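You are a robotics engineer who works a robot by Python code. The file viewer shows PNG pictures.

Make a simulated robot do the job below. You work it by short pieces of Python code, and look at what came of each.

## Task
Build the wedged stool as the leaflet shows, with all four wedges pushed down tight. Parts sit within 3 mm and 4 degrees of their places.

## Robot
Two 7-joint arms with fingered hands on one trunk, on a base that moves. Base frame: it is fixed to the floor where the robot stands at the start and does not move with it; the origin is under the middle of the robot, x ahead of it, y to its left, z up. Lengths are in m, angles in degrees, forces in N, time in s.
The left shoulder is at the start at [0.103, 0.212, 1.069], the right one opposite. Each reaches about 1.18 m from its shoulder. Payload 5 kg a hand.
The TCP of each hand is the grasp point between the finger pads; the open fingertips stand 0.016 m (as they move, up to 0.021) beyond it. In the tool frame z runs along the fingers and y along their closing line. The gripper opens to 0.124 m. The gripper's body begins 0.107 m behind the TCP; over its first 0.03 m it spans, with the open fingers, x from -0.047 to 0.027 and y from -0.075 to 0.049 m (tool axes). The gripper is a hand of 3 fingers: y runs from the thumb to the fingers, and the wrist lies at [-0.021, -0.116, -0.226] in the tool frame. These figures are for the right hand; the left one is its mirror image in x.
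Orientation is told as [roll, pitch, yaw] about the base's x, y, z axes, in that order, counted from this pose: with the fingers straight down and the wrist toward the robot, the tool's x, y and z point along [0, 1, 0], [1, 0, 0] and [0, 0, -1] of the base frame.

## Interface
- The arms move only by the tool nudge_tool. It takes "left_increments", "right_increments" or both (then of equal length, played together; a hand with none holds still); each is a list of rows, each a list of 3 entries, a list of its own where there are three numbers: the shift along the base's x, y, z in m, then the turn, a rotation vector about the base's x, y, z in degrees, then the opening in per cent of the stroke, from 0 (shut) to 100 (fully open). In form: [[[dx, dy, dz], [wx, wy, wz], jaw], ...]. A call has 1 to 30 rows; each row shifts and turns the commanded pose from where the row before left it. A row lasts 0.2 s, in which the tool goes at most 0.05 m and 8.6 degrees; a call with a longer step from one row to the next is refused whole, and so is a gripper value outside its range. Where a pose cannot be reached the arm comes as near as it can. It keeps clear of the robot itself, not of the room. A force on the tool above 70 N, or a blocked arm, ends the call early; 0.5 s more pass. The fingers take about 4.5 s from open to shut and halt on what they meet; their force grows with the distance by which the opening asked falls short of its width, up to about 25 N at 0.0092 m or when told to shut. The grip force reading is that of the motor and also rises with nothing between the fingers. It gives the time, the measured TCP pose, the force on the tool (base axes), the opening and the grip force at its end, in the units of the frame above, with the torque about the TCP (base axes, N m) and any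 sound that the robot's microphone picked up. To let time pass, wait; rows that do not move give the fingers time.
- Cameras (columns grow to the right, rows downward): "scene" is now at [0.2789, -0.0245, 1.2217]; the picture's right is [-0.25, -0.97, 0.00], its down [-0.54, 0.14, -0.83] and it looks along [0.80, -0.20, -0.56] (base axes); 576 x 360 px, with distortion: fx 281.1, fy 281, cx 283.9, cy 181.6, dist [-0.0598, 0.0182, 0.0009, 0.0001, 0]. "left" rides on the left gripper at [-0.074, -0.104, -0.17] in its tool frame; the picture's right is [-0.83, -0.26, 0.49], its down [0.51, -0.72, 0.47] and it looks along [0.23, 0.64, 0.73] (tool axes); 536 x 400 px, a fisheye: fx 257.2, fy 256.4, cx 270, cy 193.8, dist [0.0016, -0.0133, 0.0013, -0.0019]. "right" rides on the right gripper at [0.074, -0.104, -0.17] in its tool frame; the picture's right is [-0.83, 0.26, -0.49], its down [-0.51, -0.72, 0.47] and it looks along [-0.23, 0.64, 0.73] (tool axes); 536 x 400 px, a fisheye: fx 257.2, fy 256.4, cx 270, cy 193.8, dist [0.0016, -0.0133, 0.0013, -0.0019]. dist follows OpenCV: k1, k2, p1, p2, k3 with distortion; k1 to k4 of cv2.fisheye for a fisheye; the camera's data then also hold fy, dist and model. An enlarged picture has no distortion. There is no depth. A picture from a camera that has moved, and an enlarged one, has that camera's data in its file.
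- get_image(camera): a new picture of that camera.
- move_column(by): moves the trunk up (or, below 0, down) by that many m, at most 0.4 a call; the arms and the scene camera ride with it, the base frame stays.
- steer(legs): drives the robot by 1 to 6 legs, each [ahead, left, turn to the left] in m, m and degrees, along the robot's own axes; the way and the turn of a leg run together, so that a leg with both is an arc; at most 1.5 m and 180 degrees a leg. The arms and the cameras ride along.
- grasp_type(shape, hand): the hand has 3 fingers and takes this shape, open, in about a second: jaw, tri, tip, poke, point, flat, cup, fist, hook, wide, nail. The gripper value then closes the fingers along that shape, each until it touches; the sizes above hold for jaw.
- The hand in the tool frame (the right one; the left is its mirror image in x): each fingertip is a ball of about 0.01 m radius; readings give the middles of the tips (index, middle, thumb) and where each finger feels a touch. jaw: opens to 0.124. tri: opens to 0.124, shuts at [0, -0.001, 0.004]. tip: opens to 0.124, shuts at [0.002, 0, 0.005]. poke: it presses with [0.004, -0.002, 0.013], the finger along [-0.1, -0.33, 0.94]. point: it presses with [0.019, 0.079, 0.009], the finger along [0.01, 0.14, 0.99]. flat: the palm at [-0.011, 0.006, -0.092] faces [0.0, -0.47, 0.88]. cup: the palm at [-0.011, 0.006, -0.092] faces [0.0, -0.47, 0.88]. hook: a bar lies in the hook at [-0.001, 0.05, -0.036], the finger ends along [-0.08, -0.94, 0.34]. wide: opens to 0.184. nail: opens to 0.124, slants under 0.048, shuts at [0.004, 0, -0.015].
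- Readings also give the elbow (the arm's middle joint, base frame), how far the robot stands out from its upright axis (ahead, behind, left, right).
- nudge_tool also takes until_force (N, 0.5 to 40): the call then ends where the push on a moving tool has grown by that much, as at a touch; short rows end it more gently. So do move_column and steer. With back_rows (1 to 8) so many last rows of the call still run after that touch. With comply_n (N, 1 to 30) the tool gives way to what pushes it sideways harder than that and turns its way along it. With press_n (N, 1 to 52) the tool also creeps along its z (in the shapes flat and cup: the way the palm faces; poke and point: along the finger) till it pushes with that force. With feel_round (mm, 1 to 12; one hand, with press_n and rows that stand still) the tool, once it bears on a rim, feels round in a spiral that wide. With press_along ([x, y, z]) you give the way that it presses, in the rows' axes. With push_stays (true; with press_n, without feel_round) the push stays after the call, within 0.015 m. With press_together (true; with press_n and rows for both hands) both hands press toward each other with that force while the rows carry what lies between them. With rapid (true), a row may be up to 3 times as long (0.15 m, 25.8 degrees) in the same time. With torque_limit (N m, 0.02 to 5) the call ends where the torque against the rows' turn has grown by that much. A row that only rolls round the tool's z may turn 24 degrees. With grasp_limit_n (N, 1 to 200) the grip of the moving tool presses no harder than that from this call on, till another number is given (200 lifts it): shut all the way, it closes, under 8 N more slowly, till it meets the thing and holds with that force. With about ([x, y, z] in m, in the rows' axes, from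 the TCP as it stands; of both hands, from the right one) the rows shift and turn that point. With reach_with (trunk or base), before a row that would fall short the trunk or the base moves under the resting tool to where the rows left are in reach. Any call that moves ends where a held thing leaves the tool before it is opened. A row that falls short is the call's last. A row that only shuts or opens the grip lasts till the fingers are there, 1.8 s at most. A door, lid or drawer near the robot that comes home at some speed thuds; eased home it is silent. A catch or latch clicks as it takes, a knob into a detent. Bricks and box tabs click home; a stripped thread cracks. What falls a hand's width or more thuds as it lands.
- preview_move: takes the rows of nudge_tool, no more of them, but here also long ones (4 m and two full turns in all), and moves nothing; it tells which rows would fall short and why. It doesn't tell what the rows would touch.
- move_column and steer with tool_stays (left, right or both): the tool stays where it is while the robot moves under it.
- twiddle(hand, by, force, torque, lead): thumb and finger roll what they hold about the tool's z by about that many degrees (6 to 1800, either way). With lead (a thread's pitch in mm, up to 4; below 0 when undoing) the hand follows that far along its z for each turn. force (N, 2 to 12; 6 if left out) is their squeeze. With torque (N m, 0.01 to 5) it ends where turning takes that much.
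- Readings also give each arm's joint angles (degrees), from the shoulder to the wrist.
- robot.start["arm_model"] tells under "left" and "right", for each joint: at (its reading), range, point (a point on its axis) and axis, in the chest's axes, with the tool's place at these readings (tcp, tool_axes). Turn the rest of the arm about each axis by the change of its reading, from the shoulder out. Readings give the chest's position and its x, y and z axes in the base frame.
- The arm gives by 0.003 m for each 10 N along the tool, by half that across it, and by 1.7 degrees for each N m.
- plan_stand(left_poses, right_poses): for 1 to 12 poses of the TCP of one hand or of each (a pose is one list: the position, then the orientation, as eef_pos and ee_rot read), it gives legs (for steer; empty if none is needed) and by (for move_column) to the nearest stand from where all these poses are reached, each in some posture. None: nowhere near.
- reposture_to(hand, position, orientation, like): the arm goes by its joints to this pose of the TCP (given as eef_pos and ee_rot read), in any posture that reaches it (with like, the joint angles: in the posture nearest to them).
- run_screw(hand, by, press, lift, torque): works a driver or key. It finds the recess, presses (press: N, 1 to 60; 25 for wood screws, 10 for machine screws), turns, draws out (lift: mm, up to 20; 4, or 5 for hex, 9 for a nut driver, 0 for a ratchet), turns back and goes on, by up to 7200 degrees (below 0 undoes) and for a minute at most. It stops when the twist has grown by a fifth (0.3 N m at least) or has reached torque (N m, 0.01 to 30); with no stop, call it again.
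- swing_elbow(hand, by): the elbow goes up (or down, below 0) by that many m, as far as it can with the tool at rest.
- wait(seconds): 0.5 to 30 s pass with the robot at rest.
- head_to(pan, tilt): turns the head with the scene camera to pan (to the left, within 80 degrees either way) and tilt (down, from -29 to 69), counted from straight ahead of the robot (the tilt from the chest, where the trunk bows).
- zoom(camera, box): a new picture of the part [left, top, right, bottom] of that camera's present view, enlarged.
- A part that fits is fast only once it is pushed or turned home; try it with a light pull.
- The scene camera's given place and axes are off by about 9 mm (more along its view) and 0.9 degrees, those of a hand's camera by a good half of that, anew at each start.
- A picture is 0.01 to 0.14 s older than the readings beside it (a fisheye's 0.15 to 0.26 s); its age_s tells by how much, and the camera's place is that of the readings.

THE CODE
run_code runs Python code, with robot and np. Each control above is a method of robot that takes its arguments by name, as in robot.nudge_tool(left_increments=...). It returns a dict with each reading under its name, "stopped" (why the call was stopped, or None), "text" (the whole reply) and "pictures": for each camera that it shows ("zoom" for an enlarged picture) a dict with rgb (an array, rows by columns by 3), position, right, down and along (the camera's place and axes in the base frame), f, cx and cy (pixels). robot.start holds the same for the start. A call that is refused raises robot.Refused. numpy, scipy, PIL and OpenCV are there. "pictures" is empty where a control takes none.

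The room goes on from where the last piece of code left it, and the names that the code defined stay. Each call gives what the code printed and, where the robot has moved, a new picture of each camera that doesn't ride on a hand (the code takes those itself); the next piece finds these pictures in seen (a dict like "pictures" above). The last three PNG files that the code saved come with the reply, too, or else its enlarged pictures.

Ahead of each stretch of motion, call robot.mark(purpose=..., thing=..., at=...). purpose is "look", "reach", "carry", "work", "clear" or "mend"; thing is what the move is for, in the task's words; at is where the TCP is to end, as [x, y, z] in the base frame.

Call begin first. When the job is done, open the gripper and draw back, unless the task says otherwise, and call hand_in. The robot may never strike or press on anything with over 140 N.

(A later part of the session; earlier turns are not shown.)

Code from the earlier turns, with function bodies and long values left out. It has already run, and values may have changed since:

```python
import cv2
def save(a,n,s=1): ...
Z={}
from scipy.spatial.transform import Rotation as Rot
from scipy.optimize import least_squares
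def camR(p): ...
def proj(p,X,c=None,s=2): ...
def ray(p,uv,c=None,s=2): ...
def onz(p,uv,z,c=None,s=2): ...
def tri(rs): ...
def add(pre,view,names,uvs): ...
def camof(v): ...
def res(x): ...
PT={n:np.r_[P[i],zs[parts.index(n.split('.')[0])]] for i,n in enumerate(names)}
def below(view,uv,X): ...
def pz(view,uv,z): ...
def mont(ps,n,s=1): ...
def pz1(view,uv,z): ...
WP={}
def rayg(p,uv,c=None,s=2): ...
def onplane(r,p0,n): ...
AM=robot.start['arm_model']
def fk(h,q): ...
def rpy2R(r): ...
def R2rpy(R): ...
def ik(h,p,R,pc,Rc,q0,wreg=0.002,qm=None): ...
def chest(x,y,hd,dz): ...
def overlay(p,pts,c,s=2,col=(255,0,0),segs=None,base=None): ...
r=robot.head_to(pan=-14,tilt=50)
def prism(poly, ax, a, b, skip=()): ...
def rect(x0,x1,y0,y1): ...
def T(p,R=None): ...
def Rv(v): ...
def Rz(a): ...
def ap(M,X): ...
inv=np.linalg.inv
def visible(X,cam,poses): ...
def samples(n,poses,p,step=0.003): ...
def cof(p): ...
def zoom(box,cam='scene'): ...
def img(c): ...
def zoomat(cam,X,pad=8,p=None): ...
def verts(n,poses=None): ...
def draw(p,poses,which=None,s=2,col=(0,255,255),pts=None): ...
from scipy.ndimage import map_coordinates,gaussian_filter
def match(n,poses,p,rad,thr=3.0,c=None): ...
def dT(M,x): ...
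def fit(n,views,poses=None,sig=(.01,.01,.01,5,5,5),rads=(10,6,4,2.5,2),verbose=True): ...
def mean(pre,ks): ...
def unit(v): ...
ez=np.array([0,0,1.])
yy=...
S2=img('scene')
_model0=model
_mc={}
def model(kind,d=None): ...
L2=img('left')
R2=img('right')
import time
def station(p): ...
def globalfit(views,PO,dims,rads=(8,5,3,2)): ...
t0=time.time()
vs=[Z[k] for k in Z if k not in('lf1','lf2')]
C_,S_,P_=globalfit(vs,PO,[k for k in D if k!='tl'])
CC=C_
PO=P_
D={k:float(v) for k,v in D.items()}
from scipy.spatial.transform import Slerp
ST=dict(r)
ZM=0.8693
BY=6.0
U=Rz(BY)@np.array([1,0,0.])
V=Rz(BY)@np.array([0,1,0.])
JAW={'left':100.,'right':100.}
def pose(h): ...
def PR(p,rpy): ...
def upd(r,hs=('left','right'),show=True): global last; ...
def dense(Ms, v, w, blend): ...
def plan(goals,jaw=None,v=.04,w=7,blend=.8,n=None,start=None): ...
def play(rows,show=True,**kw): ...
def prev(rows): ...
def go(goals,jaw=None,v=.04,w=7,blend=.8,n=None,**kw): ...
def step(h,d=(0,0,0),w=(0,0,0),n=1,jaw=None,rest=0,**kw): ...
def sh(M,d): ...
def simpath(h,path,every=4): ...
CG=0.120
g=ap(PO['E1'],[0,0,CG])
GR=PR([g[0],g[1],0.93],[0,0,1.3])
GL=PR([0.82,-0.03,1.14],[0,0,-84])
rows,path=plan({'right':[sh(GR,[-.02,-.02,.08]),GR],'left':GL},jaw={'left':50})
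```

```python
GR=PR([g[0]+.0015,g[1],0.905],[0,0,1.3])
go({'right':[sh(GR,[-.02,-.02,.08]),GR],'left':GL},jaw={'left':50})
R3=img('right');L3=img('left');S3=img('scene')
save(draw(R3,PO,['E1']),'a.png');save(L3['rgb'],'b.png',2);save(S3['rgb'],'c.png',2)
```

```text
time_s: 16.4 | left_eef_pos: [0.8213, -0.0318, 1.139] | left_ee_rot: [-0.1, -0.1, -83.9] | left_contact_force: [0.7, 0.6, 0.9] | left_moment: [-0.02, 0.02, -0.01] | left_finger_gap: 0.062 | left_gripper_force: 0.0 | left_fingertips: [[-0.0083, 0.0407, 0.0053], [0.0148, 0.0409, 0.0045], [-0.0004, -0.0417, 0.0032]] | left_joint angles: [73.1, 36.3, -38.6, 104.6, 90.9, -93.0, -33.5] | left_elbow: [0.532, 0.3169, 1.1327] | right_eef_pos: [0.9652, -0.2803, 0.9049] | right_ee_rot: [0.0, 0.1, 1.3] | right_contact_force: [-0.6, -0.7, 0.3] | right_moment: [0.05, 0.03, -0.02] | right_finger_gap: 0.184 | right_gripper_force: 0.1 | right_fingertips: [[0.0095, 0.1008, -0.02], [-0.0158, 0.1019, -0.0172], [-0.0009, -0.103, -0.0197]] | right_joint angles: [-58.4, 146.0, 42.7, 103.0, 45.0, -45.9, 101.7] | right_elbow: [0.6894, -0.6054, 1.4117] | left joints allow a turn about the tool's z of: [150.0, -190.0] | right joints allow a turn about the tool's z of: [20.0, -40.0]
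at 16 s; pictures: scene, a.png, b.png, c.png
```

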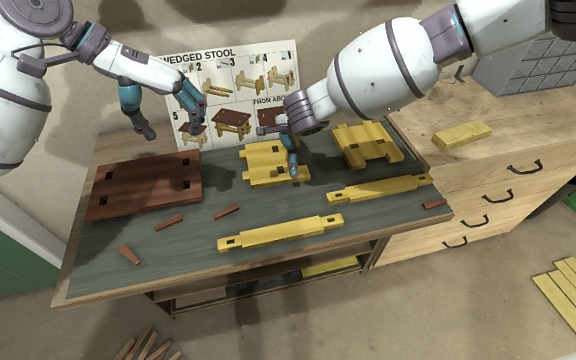

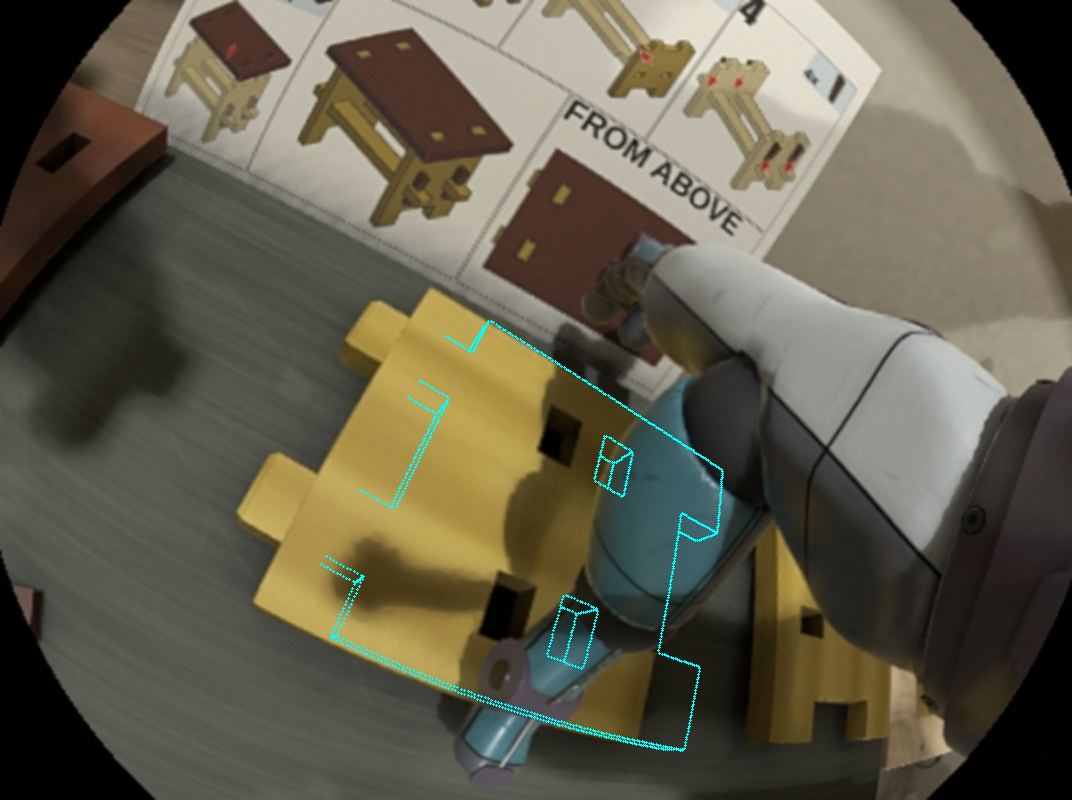

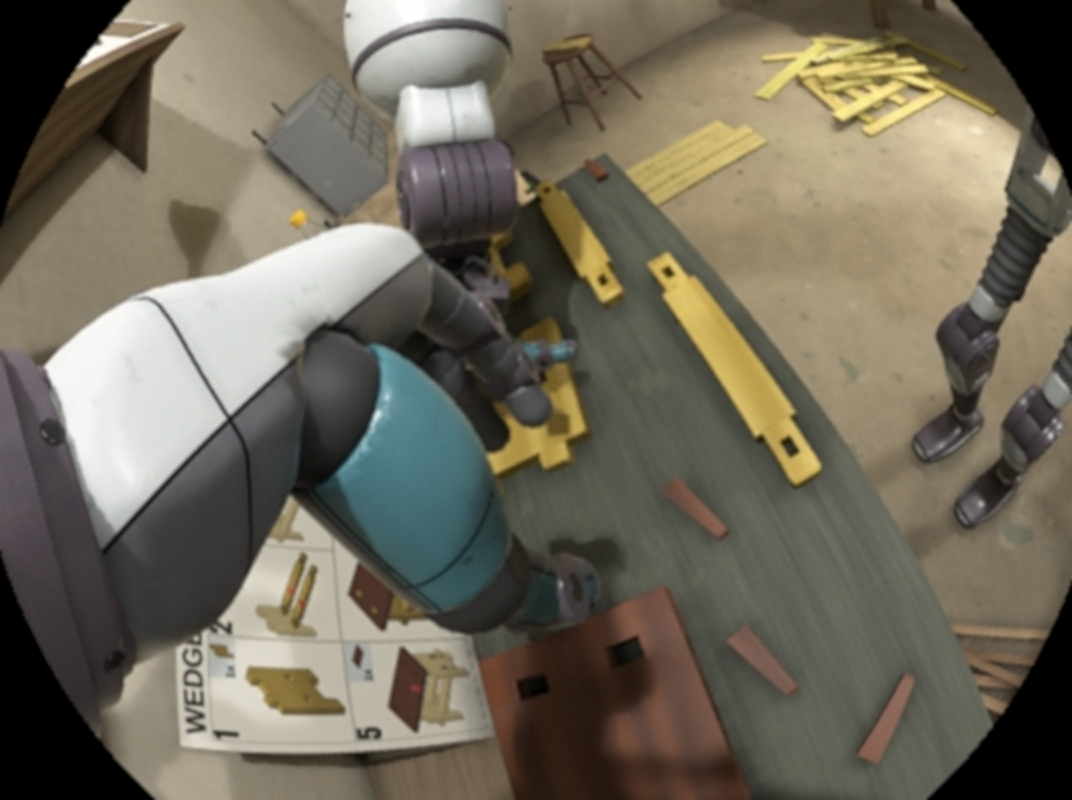

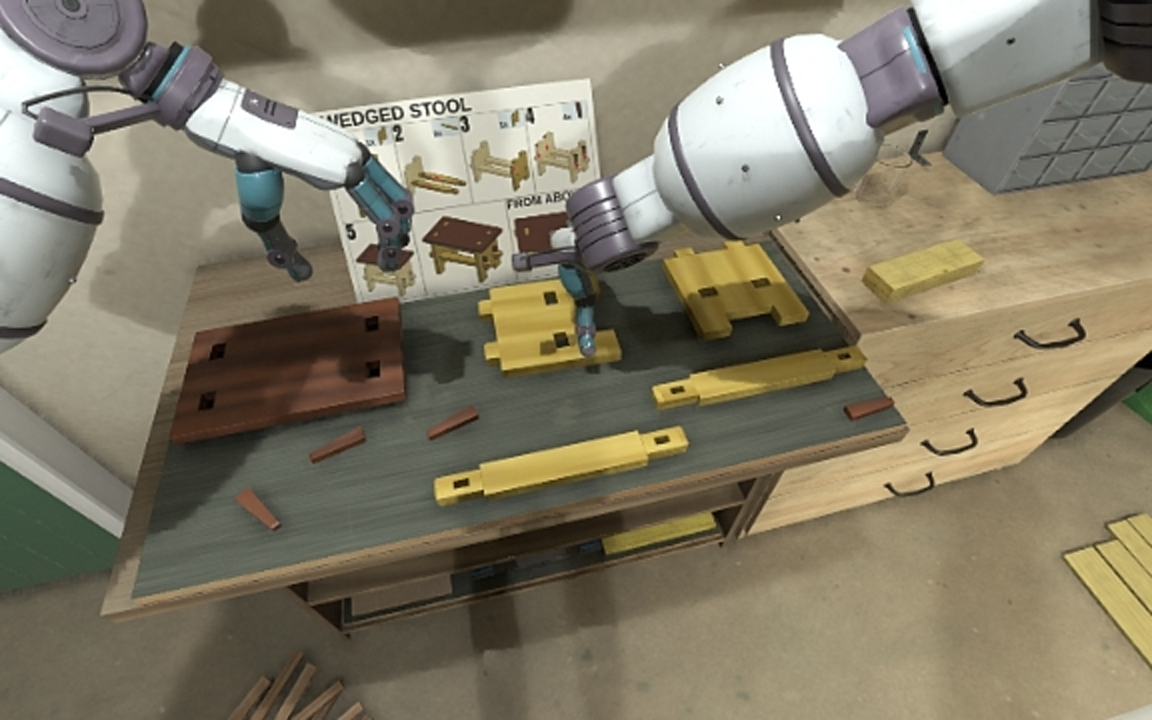

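```python
print(R3['age_s'],R3['position'])
R3=img('right');L3=img('left');S3=img('scene')
print(R3['age_s'],R3['position'])
def tips(h): return ap(pose(h),np.array(ST[h+'_fingertips']))
save(draw(R3,PO,['E1'],pts=tips('right')),'a.png');save(draw(L3,PO,pts=np.r_[tips('right'),tips('left')]),'b.png')
save(draw(zoomat('scene',verts('E1'),15),PO,pts=tips('right')),'c.png')
```

```text
0.192 [ 0.8587 -0.2088  1.0766]
0.192 [ 0.8587 -0.2088  1.0766]
at 16 s; pictures: a.png, b.png, c.png
```

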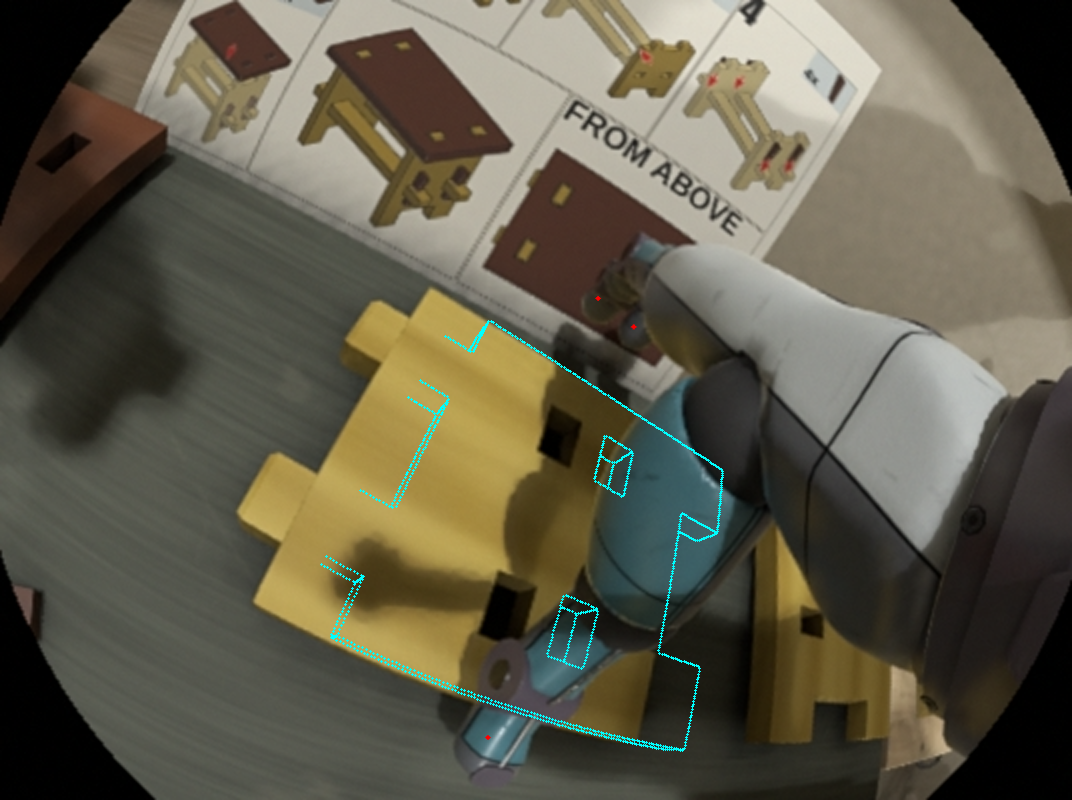

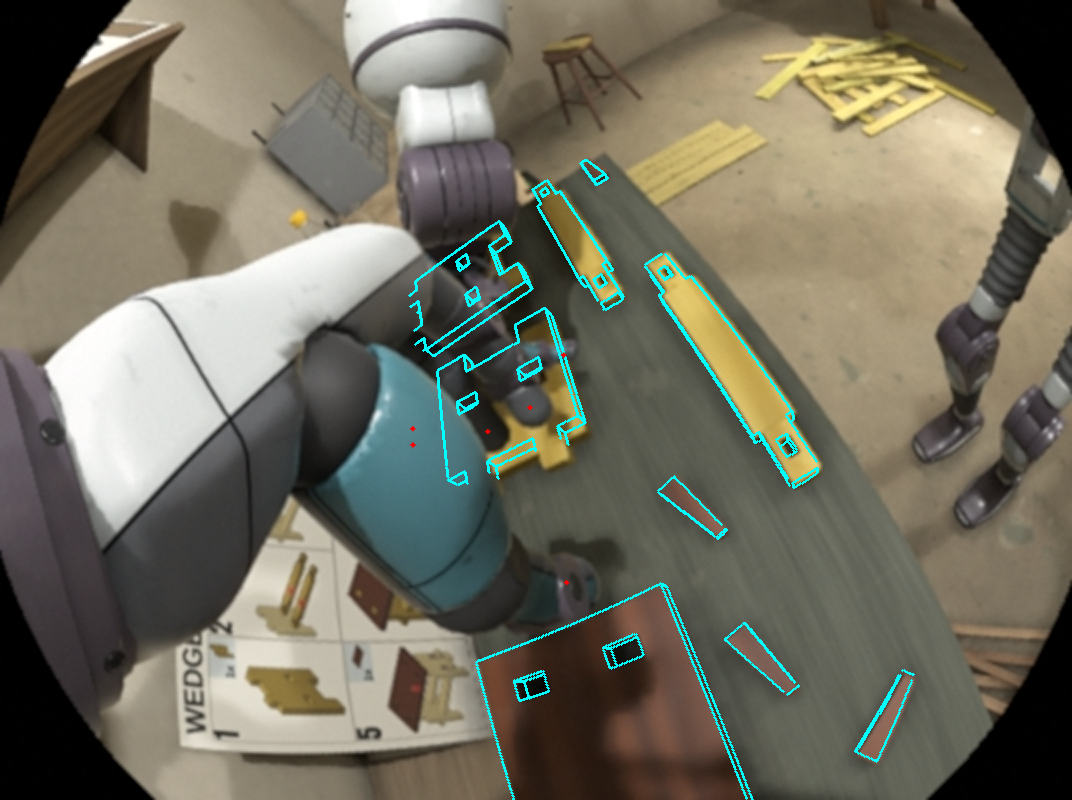

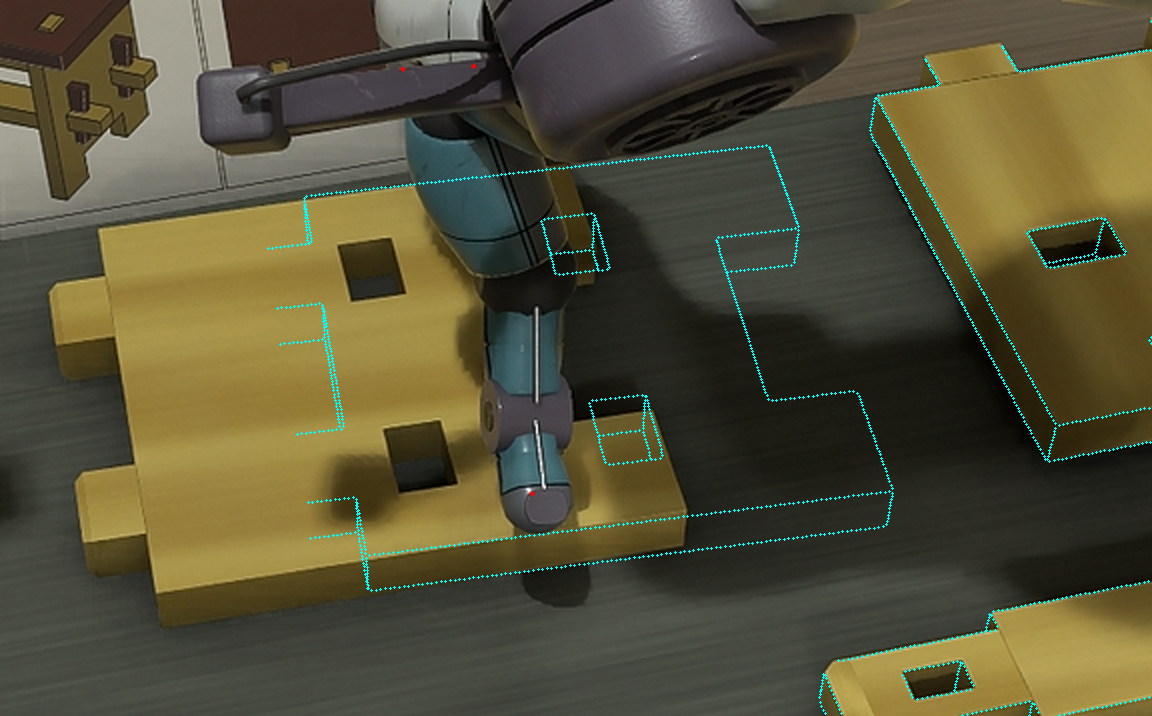

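```python
zs_=zoomat('scene',np.r_[verts('E1'),verts('E1')+[0,.07,0]],5)
PO['E1']=sh(PO['E1'],[-0.008,0.066,0])
flat=(.01,.01,.0001,.01,.01,5)
zr=zoomat('right',verts('E1'),15)
PO['E1']=fit('E1',[zs_],sig=flat)
Mr=fit('E1',[zr],sig=flat); Mb=fit('E1',[zr,zs_],sig=(.01,.01,.01,.01,.01,5))
print(PO['E1'],Mr,Mb)
save(draw(zs_,PO),'a.png');save(draw(zr,PO,['E1'],pts=tips('right')),'b.png')
zl=zoom([105,55,215,150]); save(draw(zl,{},pts=tips('left')),'c.png')
```

```text
E1 d mm [ 8.7  4.3 -0. ] deg [-0.    0.    2.44] n [400] med 0.14
E1 d mm [-2.7  1.8  0. ] deg [ 0.   -0.   -1.46] n [129] med 0.28
E1 d mm [-0.5  0.   0.5] deg [ 0.    0.   -0.01] n [130, 400] med 0.26
[[ 0.9978 -0.     -0.0658  0.9668]
 [ 0.0658 -0.      0.9978 -0.3315]
 [-0.     -1.     -0.      0.878 ]
 [ 0.      0.      0.      1.    ]] [[ 0.9992 -0.     -0.0403  0.964 ]
 [ 0.0403  0.      0.9992 -0.3297]
 [-0.     -1.      0.      0.878 ]
 [ 0.      0.      0.      1.    ]] [[ 0.9978 -0.0001 -0.0656  0.9663]
 [ 0.0656 -0.      0.9978 -0.3314]
 [-0.0001 -1.      0.      0.8785]
 [ 0.      0.      0.      1.    ]]
at 16 s; pictures: a.png, b.png, c.png
```

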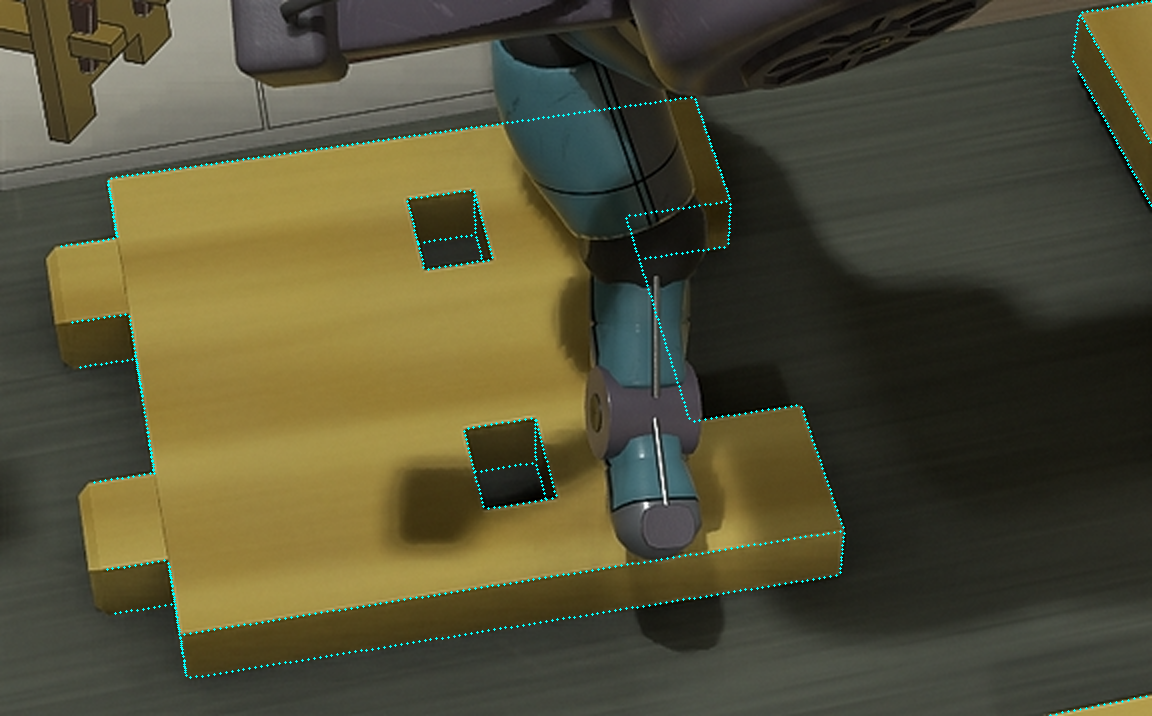

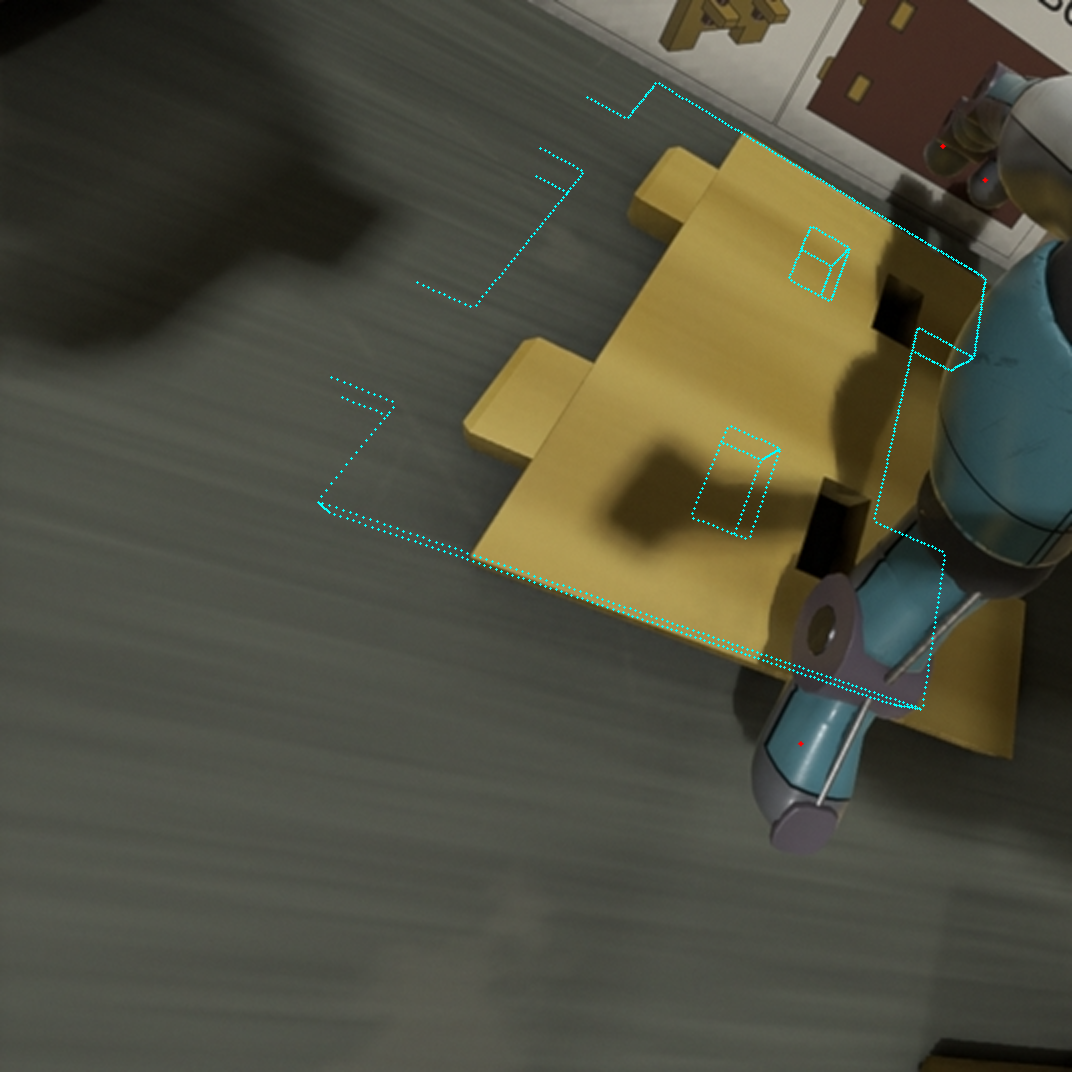

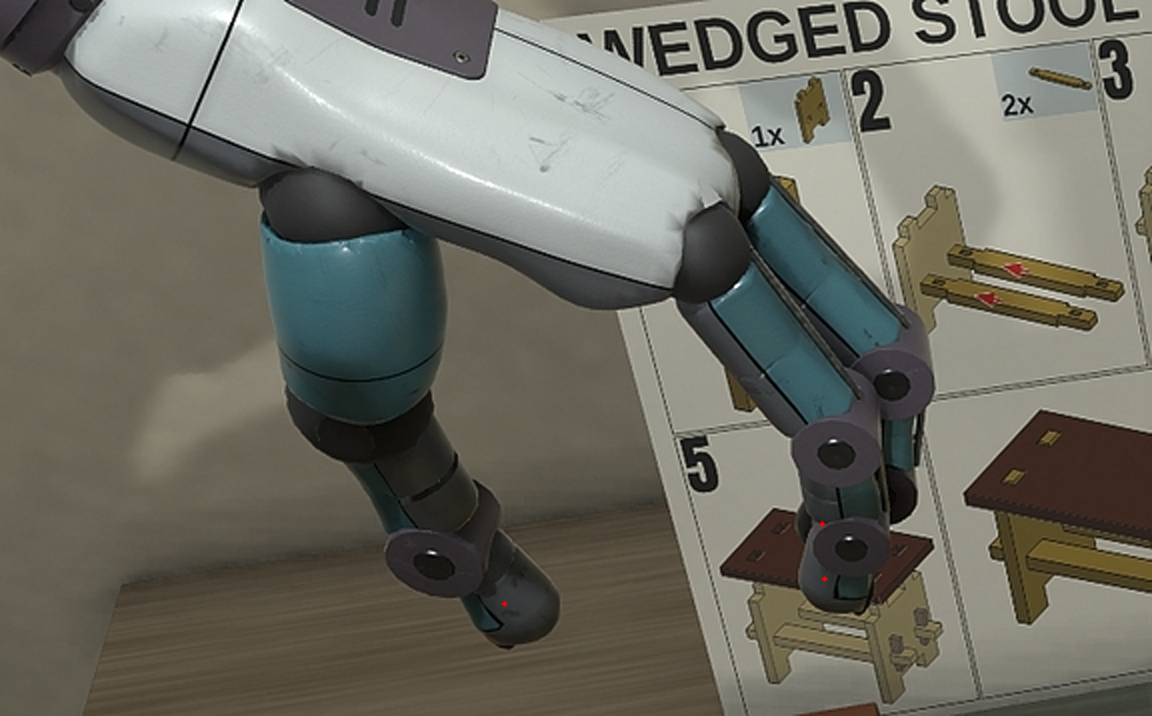

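```python
upd(robot.wait(seconds=0.5),('right',))
zs_=zoomat('scene',np.r_[verts('E1'),verts('E1')+[0,.03,0]],8)
zr=zoomat('right',verts('E1'),15)
PO['E1']=fit('E1',[zs_],sig=flat)
Mr=fit('E1',[zr],sig=flat); Mb=fit('E1',[zr,zs_],sig=(.01,.01,.01,.01,.01,5))
save(draw(zs_,PO),'a.png');save(draw(zr,PO,['E1'],pts=tips('right')),'b.png')
```

```text
time_s: 16.9 | right_eef_pos: [0.9648, -0.2805, 0.9044] | right_ee_rot: [0.0, 0.1, 1.3] | right_contact_force: [-0.6, -0.2, -0.4] | right_mean force: [0.08, 0.18, -0.18] | right_moment: [0.04, 0.0, -0.01] | right_finger_gap: 0.184 | right_gripper_force: 0.1 | right_fingertips: [[0.0095, 0.1008, -0.02], [-0.0158, 0.1019, -0.0172], [-0.0009, -0.103, -0.0197]] | right_joint angles: [-58.5, 146.0, 42.8, 103.0, 44.8, -45.9, 101.8] | right_elbow: [0.6901, -0.6043, 1.4121]
E1 d mm [-0.   4.5 -0. ] deg [-0.    0.   -0.16] n [181] med 0.22
E1 d mm [-0.7 -0.3 -0. ] deg [-0.    0.   -0.02] n [157] med 0.04
E1 d mm [-0.7 -0.1  0.5] deg [-0.    0.   -0.01] n [151, 182] med 0.37
at 17 s; pictures: scene, a.png, b.png
```

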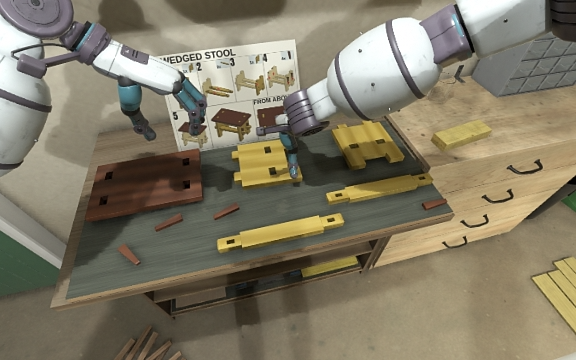

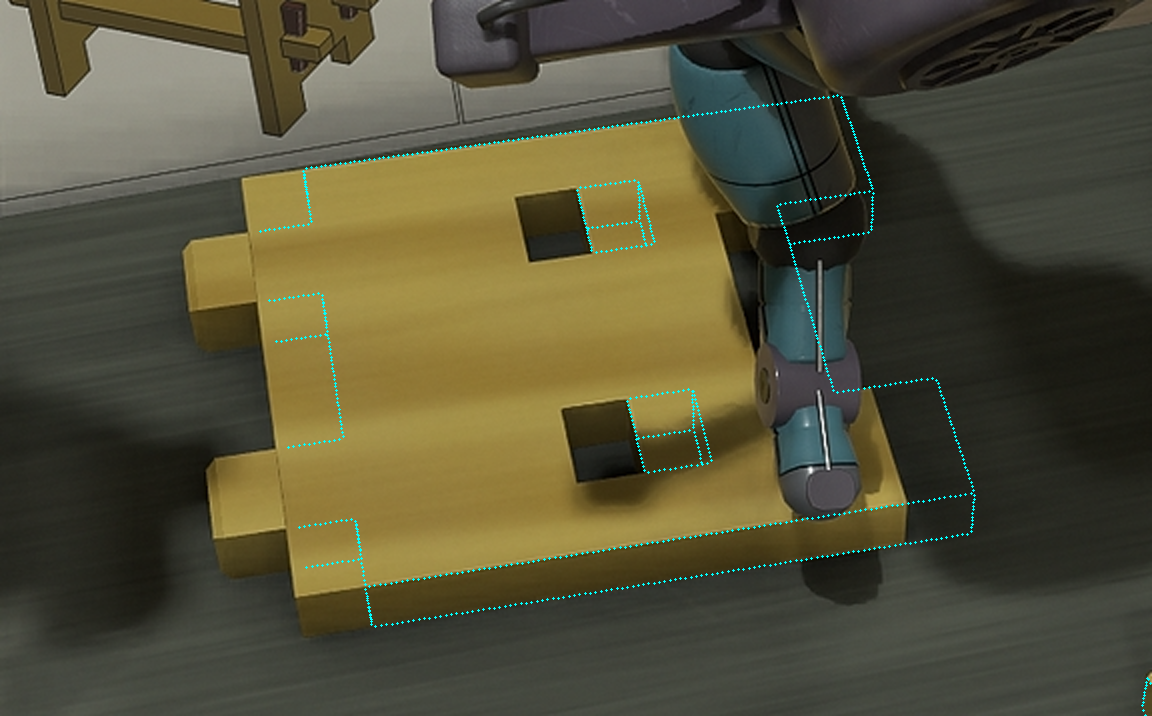

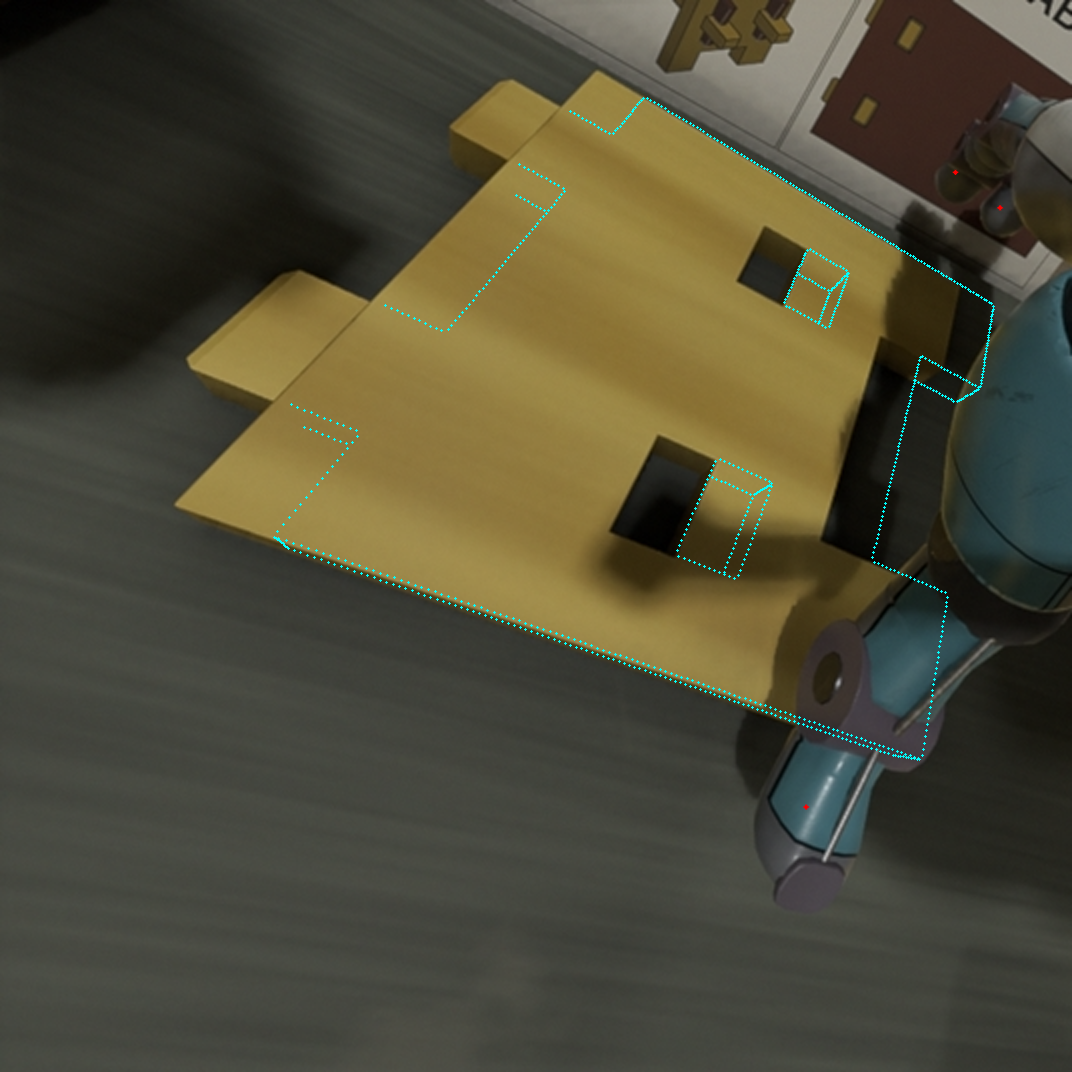

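```python
PO['E1']=sh(PO['E1'],[-0.001,0.0185,0])
PO['E1']=fit('E1',[zs_],sig=flat)
Mr=fit('E1',[zr],sig=flat); Mb=fit('E1',[zr,zs_],sig=(.01,.01,.01,.01,.01,5));Mr2=fit('E1',[zr],sig=(.01,.01,.01,.01,.01,5))
print(Mr)
Z['s4E1']=zs_;Z['R4E1']=zr
# leaflet: foot line and one point up on the sheet
for p,uvs in ((zs_,[(0,214),(200,188),(600,126)]),(zr,[(520,8),(780,165),(1020,312)])):
    print([ap(inv(Mr),onz(p,uv,ZM,cof(p))) for uv in uvs])
A=tri([ray(zs_,(281,135),cof(zs_)),ray(zr,(667,71),cof(zr))]);B=tri([ray(zs_,(460,124),cof(zs_)),ray(zr,(778,147),cof(zr))])
print(ap(inv(Mr),A),ap(inv(Mr),B))
za=zoomat('right',tips('right')[:2],35); zb=zoomat('right',tips('right')[2:],35); zc=zoomat('left',tips('right')[2:],30); zd=zoomat('left',tips('left')[:2],45)
mont([draw(z,{},s=1,pts=np.r_[tips('right'),tips('left')]) for z in (za,zb,zc,zd)],'a.png')
```

```text
E1 d mm [-0.2  0.6 -0. ] deg [-0.    0.   -0.02] n [363] med 0.19
E1 d mm [-0.6 -0.4 -0. ] deg [-0.   -0.    0.02] n [335] med 0.07
E1 d mm [-0.7 -0.2  0.5] deg [-0.  0. -0.] n [336, 362] med 0.32
E1 d mm [-0.6 -0.4 -0.1] deg [ 0.   -0.    0.02] n [333] med 0.07
[[ 0.998  -0.0001 -0.0629  0.9649]
 [ 0.0629 -0.      0.998  -0.3082]
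 [-0.0001 -1.     -0.      0.878 ]
 [ 0.      0.      0.      1.    ]]
[array([0.1035, 0.0086, 0.2466]), array([0.1028, 0.0086, 0.1841]), array([0.1062, 0.0086, 0.0555])]
[array([0.1095, 0.0086, 0.2127]), array([0.1093, 0.0086, 0.0932]), array([ 0.1078,  0.0086, -0.0464])]
[0.13   0.015  0.1568] [0.1509 0.0392 0.0972]
a.png cell 536 536
at 17 s; pictures: a.png
```

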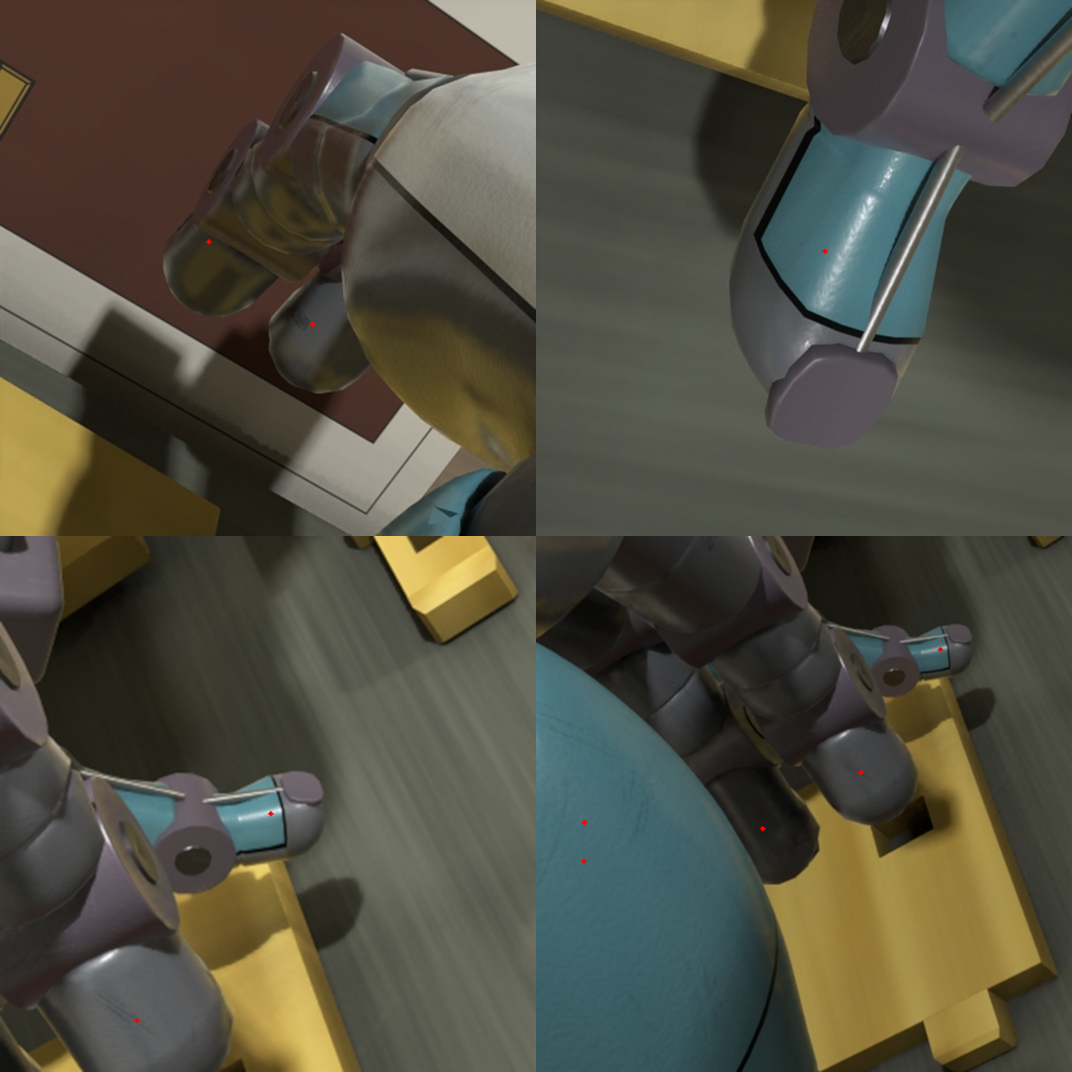

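```python
def tr(*a): return tri([ray(p,uv,cof(p),s) for p,uv,s in a])
for X in (tr((Z['Re'],(392,249),2),(zr,(811,132),2)),tr((Z['Re'],(621,384),2),(za,(374,442),1)),tr((Z['Re'],(625,417),2),(za,(367,513),1)),tr((Z['Re'],(449,93),2),(Z['Le'],(235,803),2)),tr((Z['Re'],(392,249),2),(Z['Le'],(276,895),2))):
    print(ap(inv(Mr),X))
Hi=inv(pose('right'))
print('thumb IP',ap(Hi,tr((zc,(193,324),1),(zb,(330,20),1))),'tip',ap(Hi,tr((zc,(286,282),1),(zb,(292,310),1))),'nail',ap(Hi,tr((zc,(301,251),1),(zb,(296,396),1))))
print('scene: IP',ap(Hi,tr((zs_,(765,385),2),(zc,(193,324),1))),'nail',ap(Hi,tr((zs_,(831,488),2),(zc,(301,251),1))))
Hl=inv(pose('left'))
for nm,uv,x in (('thumb IP',(430,563),-.014),('thumb tip',(525,612),0),('thumb MCP',(360,410),0),('idx PIP',(835,453),-.02),('idx DIP',(851,548),-.02),('idx tip',(835,580),-.009),('idx MCP',(712,255),-.01)):
    t,d=ray(zl,uv,cof(zl)); t=ap(Hl,t); d=Hl[:3,:3]@d; print(nm,t+d*(x-t[0])/d[0])
```

```text
[0.1345 0.0037 0.0879]
[ 0.1404  0.003  -0.0425]
[ 0.1325  0.0154 -0.052 ]
[ 0.1767 -0.0671  0.0904]
[0.135  0.0039 0.0881]
thumb IP [ 0.0043 -0.081  -0.0242] tip [-0.0051 -0.1061 -0.0125] nail [-0.0063 -0.1133 -0.0181]
scene: IP [ 0.0092 -0.0815 -0.0308] nail [-0.003  -0.1127 -0.0224]
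thumb IP [-0.014  -0.049  -0.0228]
thumb tip [ 0.     -0.0378  0.007 ]
thumb MCP [ 0.     -0.0521 -0.0591]
idx PIP [-0.02    0.0551 -0.0413]
idx DIP [-0.02    0.0518 -0.0122]
idx tip [-0.009   0.0435  0.0055]
idx MCP [-0.01    0.0404 -0.0921]
at 17 s; pictures: none, as the robot has not moved
```

```python
PO['E1']=Mr
g=ap(PO['E1'],[0,0,0.100]); print(g)
G1=PR([g[0],g[1],0.885],[0,0,-86.4])
E1c=np.array([0.85,-0.20,ZM])
RL=np.c_[-U,-ez,-V]; RR=np.c_[U,-ez,V]
H1=T(E1c+[0,0,.1],RL)
ax=Rot.from_matrix(RL@G1[:3,:3].T).as_rotvec(degrees=True); print(ax,np.linalg.norm(ax))
for a in (ax,ax*(1-360/np.linalg.norm(ax))):
    way=[G1,sh(G1,[0,0,.06]),T([.90,-.2,1.05],Rv(a/3)@G1[:3,:3]),T([.86,-.2,1.06],Rv(a*2/3)@G1[:3,:3]),sh(H1,[0,0,.03])]
    rows,path=plan({'left':way},v=.05,w=8.5); simpath('left',path['left'],5)
g2=ap(PO['E2'],[0,0,0.100]); print(g2)
for yw in (-173.8,186.2):
    way=[PR([.75,-.3,1.0],[0,0,6]),PR([.9,-.5,1.0],[0,0,yw/2]),PR([g2[0],g2[1],0.893],[0,0,yw]),T([.88,-.5,1.0],RR)]
    rows,path=plan({'right':way},v=.05,w=8.5); simpath('right',path['right'],5)
    rows,path=plan({'right':way[:3]},v=.1,w=15); prev(rows)
```

```text
[ 0.9586 -0.2084  0.878 ]
[  10.5512 -125.6509 -126.0654] 178.30300576426285
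0 [ 73.  36. -38. 105.  91. -93. -33.] 0.0 elbow [0.53 0.32 1.13] wrist [0.83 0.09 1.36]
5 [ 70.  24. -48.  89.  80. -83. -43.] 0.0 elbow [0.57 0.23 1.08] wrist [ 0.91 -0.02  1.21]
10 [ 72.  15. -52.  79.  76. -79. -54.] 0.0 elbow [0.6  0.16 1.09] wrist [ 0.95 -0.09  1.19]
15 [ 72.  24. -52. 100.  75. -77. -81.] 0.0 elbow [0.58 0.23 1.09] wrist [ 0.85 -0.08  1.25]
20 [  68.   32.  -53.  111.   76.  -69. -119.] 0.0 elbow [0.53 0.28 1.09] wrist [ 0.78 -0.05  1.24]
25 [  63.   37.  -54.  112.   82.  -61. -169.] 0.0 elbow [0.49 0.32 1.07] wrist [ 0.77 -0.01  1.19]
30 [ 126.   26. -146.  104.   34.   22. -129.] 0.0 elbow [0.62 0.25 1.45] wrist [0.8  0.02 1.12]
31 [ 125.   26. -146.  103.   33.   22. -131.] 0.0 elbow [0.62 0.25 1.44] wrist [0.81 0.02 1.11]
0 [ 73.  36. -38. 105.  91. -93. -33.] 0.0 elbow [0.53 0.32 1.13] wrist [0.83 0.09 1.36]
5 [ 70.  24. -48.  89.  80. -84. -43.] 0.0 elbow [0.57 0.23 1.08] wrist [ 0.91 -0.02  1.22]
10 [ 73.  14. -50.  74.  77. -81. -42.] 0.0 elbow [0.61 0.15 1.09] wrist [ 0.98 -0.09  1.18]
15 [ 73.  15. -45.  77.  83. -88.  -0.] 0.0 elbow [0.61 0.16 1.09] wrist [ 0.97 -0.05  1.22]
20 [ 68.  19. -40.  83.  86. -89.  41.] 0.0 elbow [0.57 0.19 1.06] wrist [ 0.94 -0.01  1.21]
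25 [ 59.  23. -37.  93.  87. -84.  82.] 0.0 elbow [0.52 0.22 1.02] wrist [0.88 0.02 1.17]
30 [ 49.  26. -34. 102.  81. -78. 124.] 0.0 elbow [0.45 0.23 0.97] wrist [0.82 0.03 1.12]
32 [ 47.  26. -34. 103.  79. -77. 133.] 0.0 elbow [0.44 0.23 0.97] wrist [0.81 0.02 1.12]
[ 1.0031 -0.5337  0.886 ]
0 [-58. 146.  43. 103.  45. -46. 102.] 0.0 elbow [ 0.69 -0.61  1.41] wrist [ 0.85 -0.3   1.13]
5 [-47. 134.  41. 133.  39. -60. 107.] 0.0 elbow [ 0.62 -0.69  1.46] wrist [ 0.67 -0.33  1.21]
10 [-47. 132.  43. 130.  52. -77. 126.] 0.0 elbow [ 0.61 -0.7   1.46] wrist [ 0.7  -0.34  1.23]
15 [-50. 133.  46. 113.  71. -89. 144.] 0.0 elbow [ 0.63 -0.7   1.45] wrist [ 0.82 -0.37  1.23]
20 [-59. 139.  50.  87.  92. -96. 163.] 0.0 elbow [ 0.67 -0.65  1.4 ] wrist [ 0.96 -0.4   1.19]
25 [-66. 147.  43.  58. 122. -94. 172.] 3.78 elbow [ 0.7  -0.6   1.36] wrist [ 1.08 -0.5   1.15]
30 [-57. 143.  31.  70. 137. -74. 168.] 0.0 elbow [ 0.68 -0.63  1.41] wrist [ 1.03 -0.54  1.16]
35 [-53. 121.  40.  87. 132. -59. 135.] 0.0 elbow [ 0.56 -0.77  1.4 ] wrist [ 0.92 -0.64  1.18]
40 [-66. 110.  55.  86. 150. -61.  83.] 0.0 elbow [ 0.5  -0.82  1.34] wrist [ 0.88 -0.72  1.13]
42 [-66. 111.  52.  84. 158. -63.  71.] 0.0 elbow [ 0.51 -0.82  1.34] wrist [ 0.88 -0.73  1.12]
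preview: right hand would fall short: row 14, 15, 16, 17 (row 14: joint 2, 7 at its end (1 is at the shoulder); short by 0.006 m and 4.0 degrees; another posture of the arm reaches the last pose; with reach_with the robot looks for a place from which the rows are in reach)
right fingertips at the last pose, as now bent (base frame): [[0.903, -0.555, 0.913], [0.901, -0.53, 0.911], [1.105, -0.523, 0.913]]
0 [-58. 146.  43. 103.  45. -46. 102.] 0.0 elbow [ 0.69 -0.61  1.41] wrist [ 0.85 -0.3   1.13]
5 [-48. 135.  41. 133.  39. -59. 107.] 0.0 elbow [ 0.63 -0.69  1.46] wrist [ 0.67 -0.33  1.21]
10 [-28. 131.  15. 125.  44. -15.  68.] 0.0 elbow [ 0.55 -0.73  1.54] wrist [ 0.74 -0.47  1.23]
15 [-32. 147.  -1.  98.  24.  39.  58.] 0.0 elbow [ 0.61 -0.63  1.57] wrist [ 0.89 -0.59  1.23]
20 [-49. 147.  13.  71.  -1.  70.  44.] 0.0 elbow [ 0.67 -0.61  1.47] wrist [ 1.02 -0.6   1.19]
25 [-66. 147.  40.  53. -37.  91.  24.] 0.91 elbow [ 0.7  -0.6   1.36] wrist [ 1.09 -0.54  1.15]
30 [-63. 141.  43.  65. -52.  82.  -4.] 0.0 elbow [ 0.68 -0.64  1.37] wrist [ 1.05 -0.53  1.16]
35 [-60. 120.  51.  86. -56.  65. -34.] 0.0 elbow [ 0.57 -0.77  1.37] wrist [ 0.94 -0.62  1.18]
40 [-66. 110.  56.  87. -36.  60. -85.] 0.0 elbow [ 0.5  -0.82  1.34] wrist [ 0.88 -0.7   1.14]
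43 [ -66.  111.   52.   84.  -22.   63. -109.] 0.0 elbow [ 0.51 -0.82  1.34] wrist [ 0.88 -0.73  1.12]
preview: right hand would fall short: row 15, 16, 17 (row 15: joint 1, 2 at its end (1 is at the shoulder); short by 0.021 m and 12.0 degrees; another posture of the arm reaches the last pose; with reach_with the robot looks for a place from which the rows are in reach)
right fingertips at the last pose, as now bent (base frame): [[0.903, -0.554, 0.913], [0.901, -0.53, 0.911], [1.105, -0.522, 0.913]]
at 17 s; pictures: scene
```

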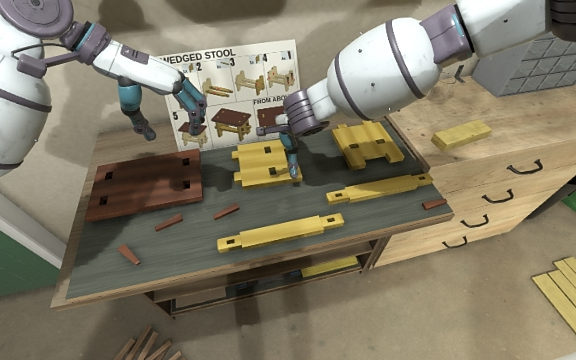

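```python
def ike(h,M,q0,ze):
    rg=np.array(AM[h]['range'],float); Rc=np.array(ST['chest axes']).T; pc=np.array(ST['chest position'])
    def f(q):
        pp,RR_,pts=fk(h,q)
        return np.r_[(Rc@pp+pc-M[:3,3])*100,Rot.from_matrix((Rc@RR_)@M[:3,:3].T).as_rotvec()*30,((Rc@pts[3]+pc)[2]-ze)*2]
    s=least_squares(f,np.clip(q0,rg[:,0]+1e-3,rg[:,1]-1e-3),bounds=(rg[:,0],rg[:,1]),max_nfev=100)
    return s.x.round(0),round(np.linalg.norm(s.fun[:6]),2),(fk(h,s.x)[2]@Rc.T+pc)[3].round(2)
for ze in (1.1,1.2,1.3,1.4,1.5):
    print(ze)
    print(' R1',ike('right',PR([.72,-.26,.885],[0,0,6]),[30,70,-60,130,40,-70,60],ze))
    print(' E2',ike('right',PR([g2[0],g2[1],0.893],[0,0,186]),[70,35,-70,55,150,-100,160],ze))
    print(' E2b',ike('right',PR([g2[0],g2[1],0.893],[0,0,186]),[70,35,-70,55,-30,100,0],ze))
    print(' hold',ike('right',T([.88,-.45,.97],RR),[60,50,-70,85,130,-60,70],ze))
```

```text
1.1
 R1 (array([ 59.,  51., -73., 134.,  19., -86.,  78.]), np.float64(0.0), array([ 0.53, -0.73,  1.1 ]))
 E2 (array([ 100.,   18., -147.,   20.,  142., -107.,  172.]), np.float64(2.77), array([ 0.73, -0.48,  1.25]))
 E2b (array([ 90.,  32., -82.,  42., -92., 115.,  11.]), np.float64(0.01), array([ 0.69, -0.58,  1.21]))
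 hold (array([ 42.,  57., -27.,  86., 113., -81.,  97.]), np.float64(0.0), array([ 0.45, -0.78,  1.1 ]))
1.2
 R1 (array([  83.,   52., -100.,  134.,   22.,  -80.,   93.]), np.float64(0.0), array([ 0.59, -0.73,  1.2 ]))
 E2 (array([ 100.,   18., -147.,   20.,  142., -107.,  172.]), np.float64(2.77), array([ 0.73, -0.48,  1.25]))
 E2b (array([ 90.,  32., -82.,  42., -92., 115.,  11.]), np.float64(0.0), array([ 0.69, -0.58,  1.21]))
 hold (array([ 64.,  67., -63.,  86., 131., -68.,  89.]), np.float64(0.0), array([ 0.48, -0.81,  1.2 ]))
1.3
 R1 (array([ 105.,   47., -124.,  134.,   24.,  -74.,  107.]), np.float64(0.0), array([ 0.64, -0.69,  1.3 ]))
 E2 (array([ 100.,   18., -147.,   20.,  142., -107.,  172.]), np.float64(2.77), array([ 0.73, -0.48,  1.25]))
 E2b (array([ 106.,   28., -130.,   42.,  -54.,  100.,    6.]), np.float64(0.0), array([ 0.72, -0.56,  1.3 ]))
 hold (array([ 102.,   68., -115.,   86.,  152.,  -59.,   75.]), np.float64(0.0), array([ 0.52, -0.81,  1.3 ]))
1.4
 R1 (array([ 121.,   36., -143.,  134.,   24.,  -67.,  124.]), np.float64(0.0), array([ 0.69, -0.62,  1.4 ]))
 E2 (array([ 101.,   18., -147.,   20.,  142., -107.,  172.]), np.float64(2.77), array([ 0.73, -0.48,  1.25]))
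 E2b (array([ 110.,   24., -147.,   42.,  -40.,   96.,    2.]), np.float64(0.01), array([ 0.72, -0.53,  1.32]))
 hold (array([ 116.,   64., -135.,   86.,  164.,  -56.,   67.]), np.float64(0.0), array([ 0.54, -0.79,  1.34]))
1.5
 R1 (array([ 124.,   32., -147.,  134.,   24.,  -65.,  129.]), np.float64(0.0), array([ 0.69, -0.59,  1.43]))
 E2 (array([ 101.,   18., -147.,   20.,  142., -107.,  172.]), np.float64(2.77), array([ 0.73, -0.48,  1.25]))
 E2b (array([ 110.,   24., -147.,   42.,  -40.,   96.,    2.]), np.float64(0.01), array([ 0.72, -0.53,  1.32]))
 hold (array([ 116.,   64., -135.,   86.,  164.,  -56.,   67.]), np.float64(0.01), array([ 0.54, -0.79,  1.34]))
at 17 s; pictures: none, as the robot has not moved
```

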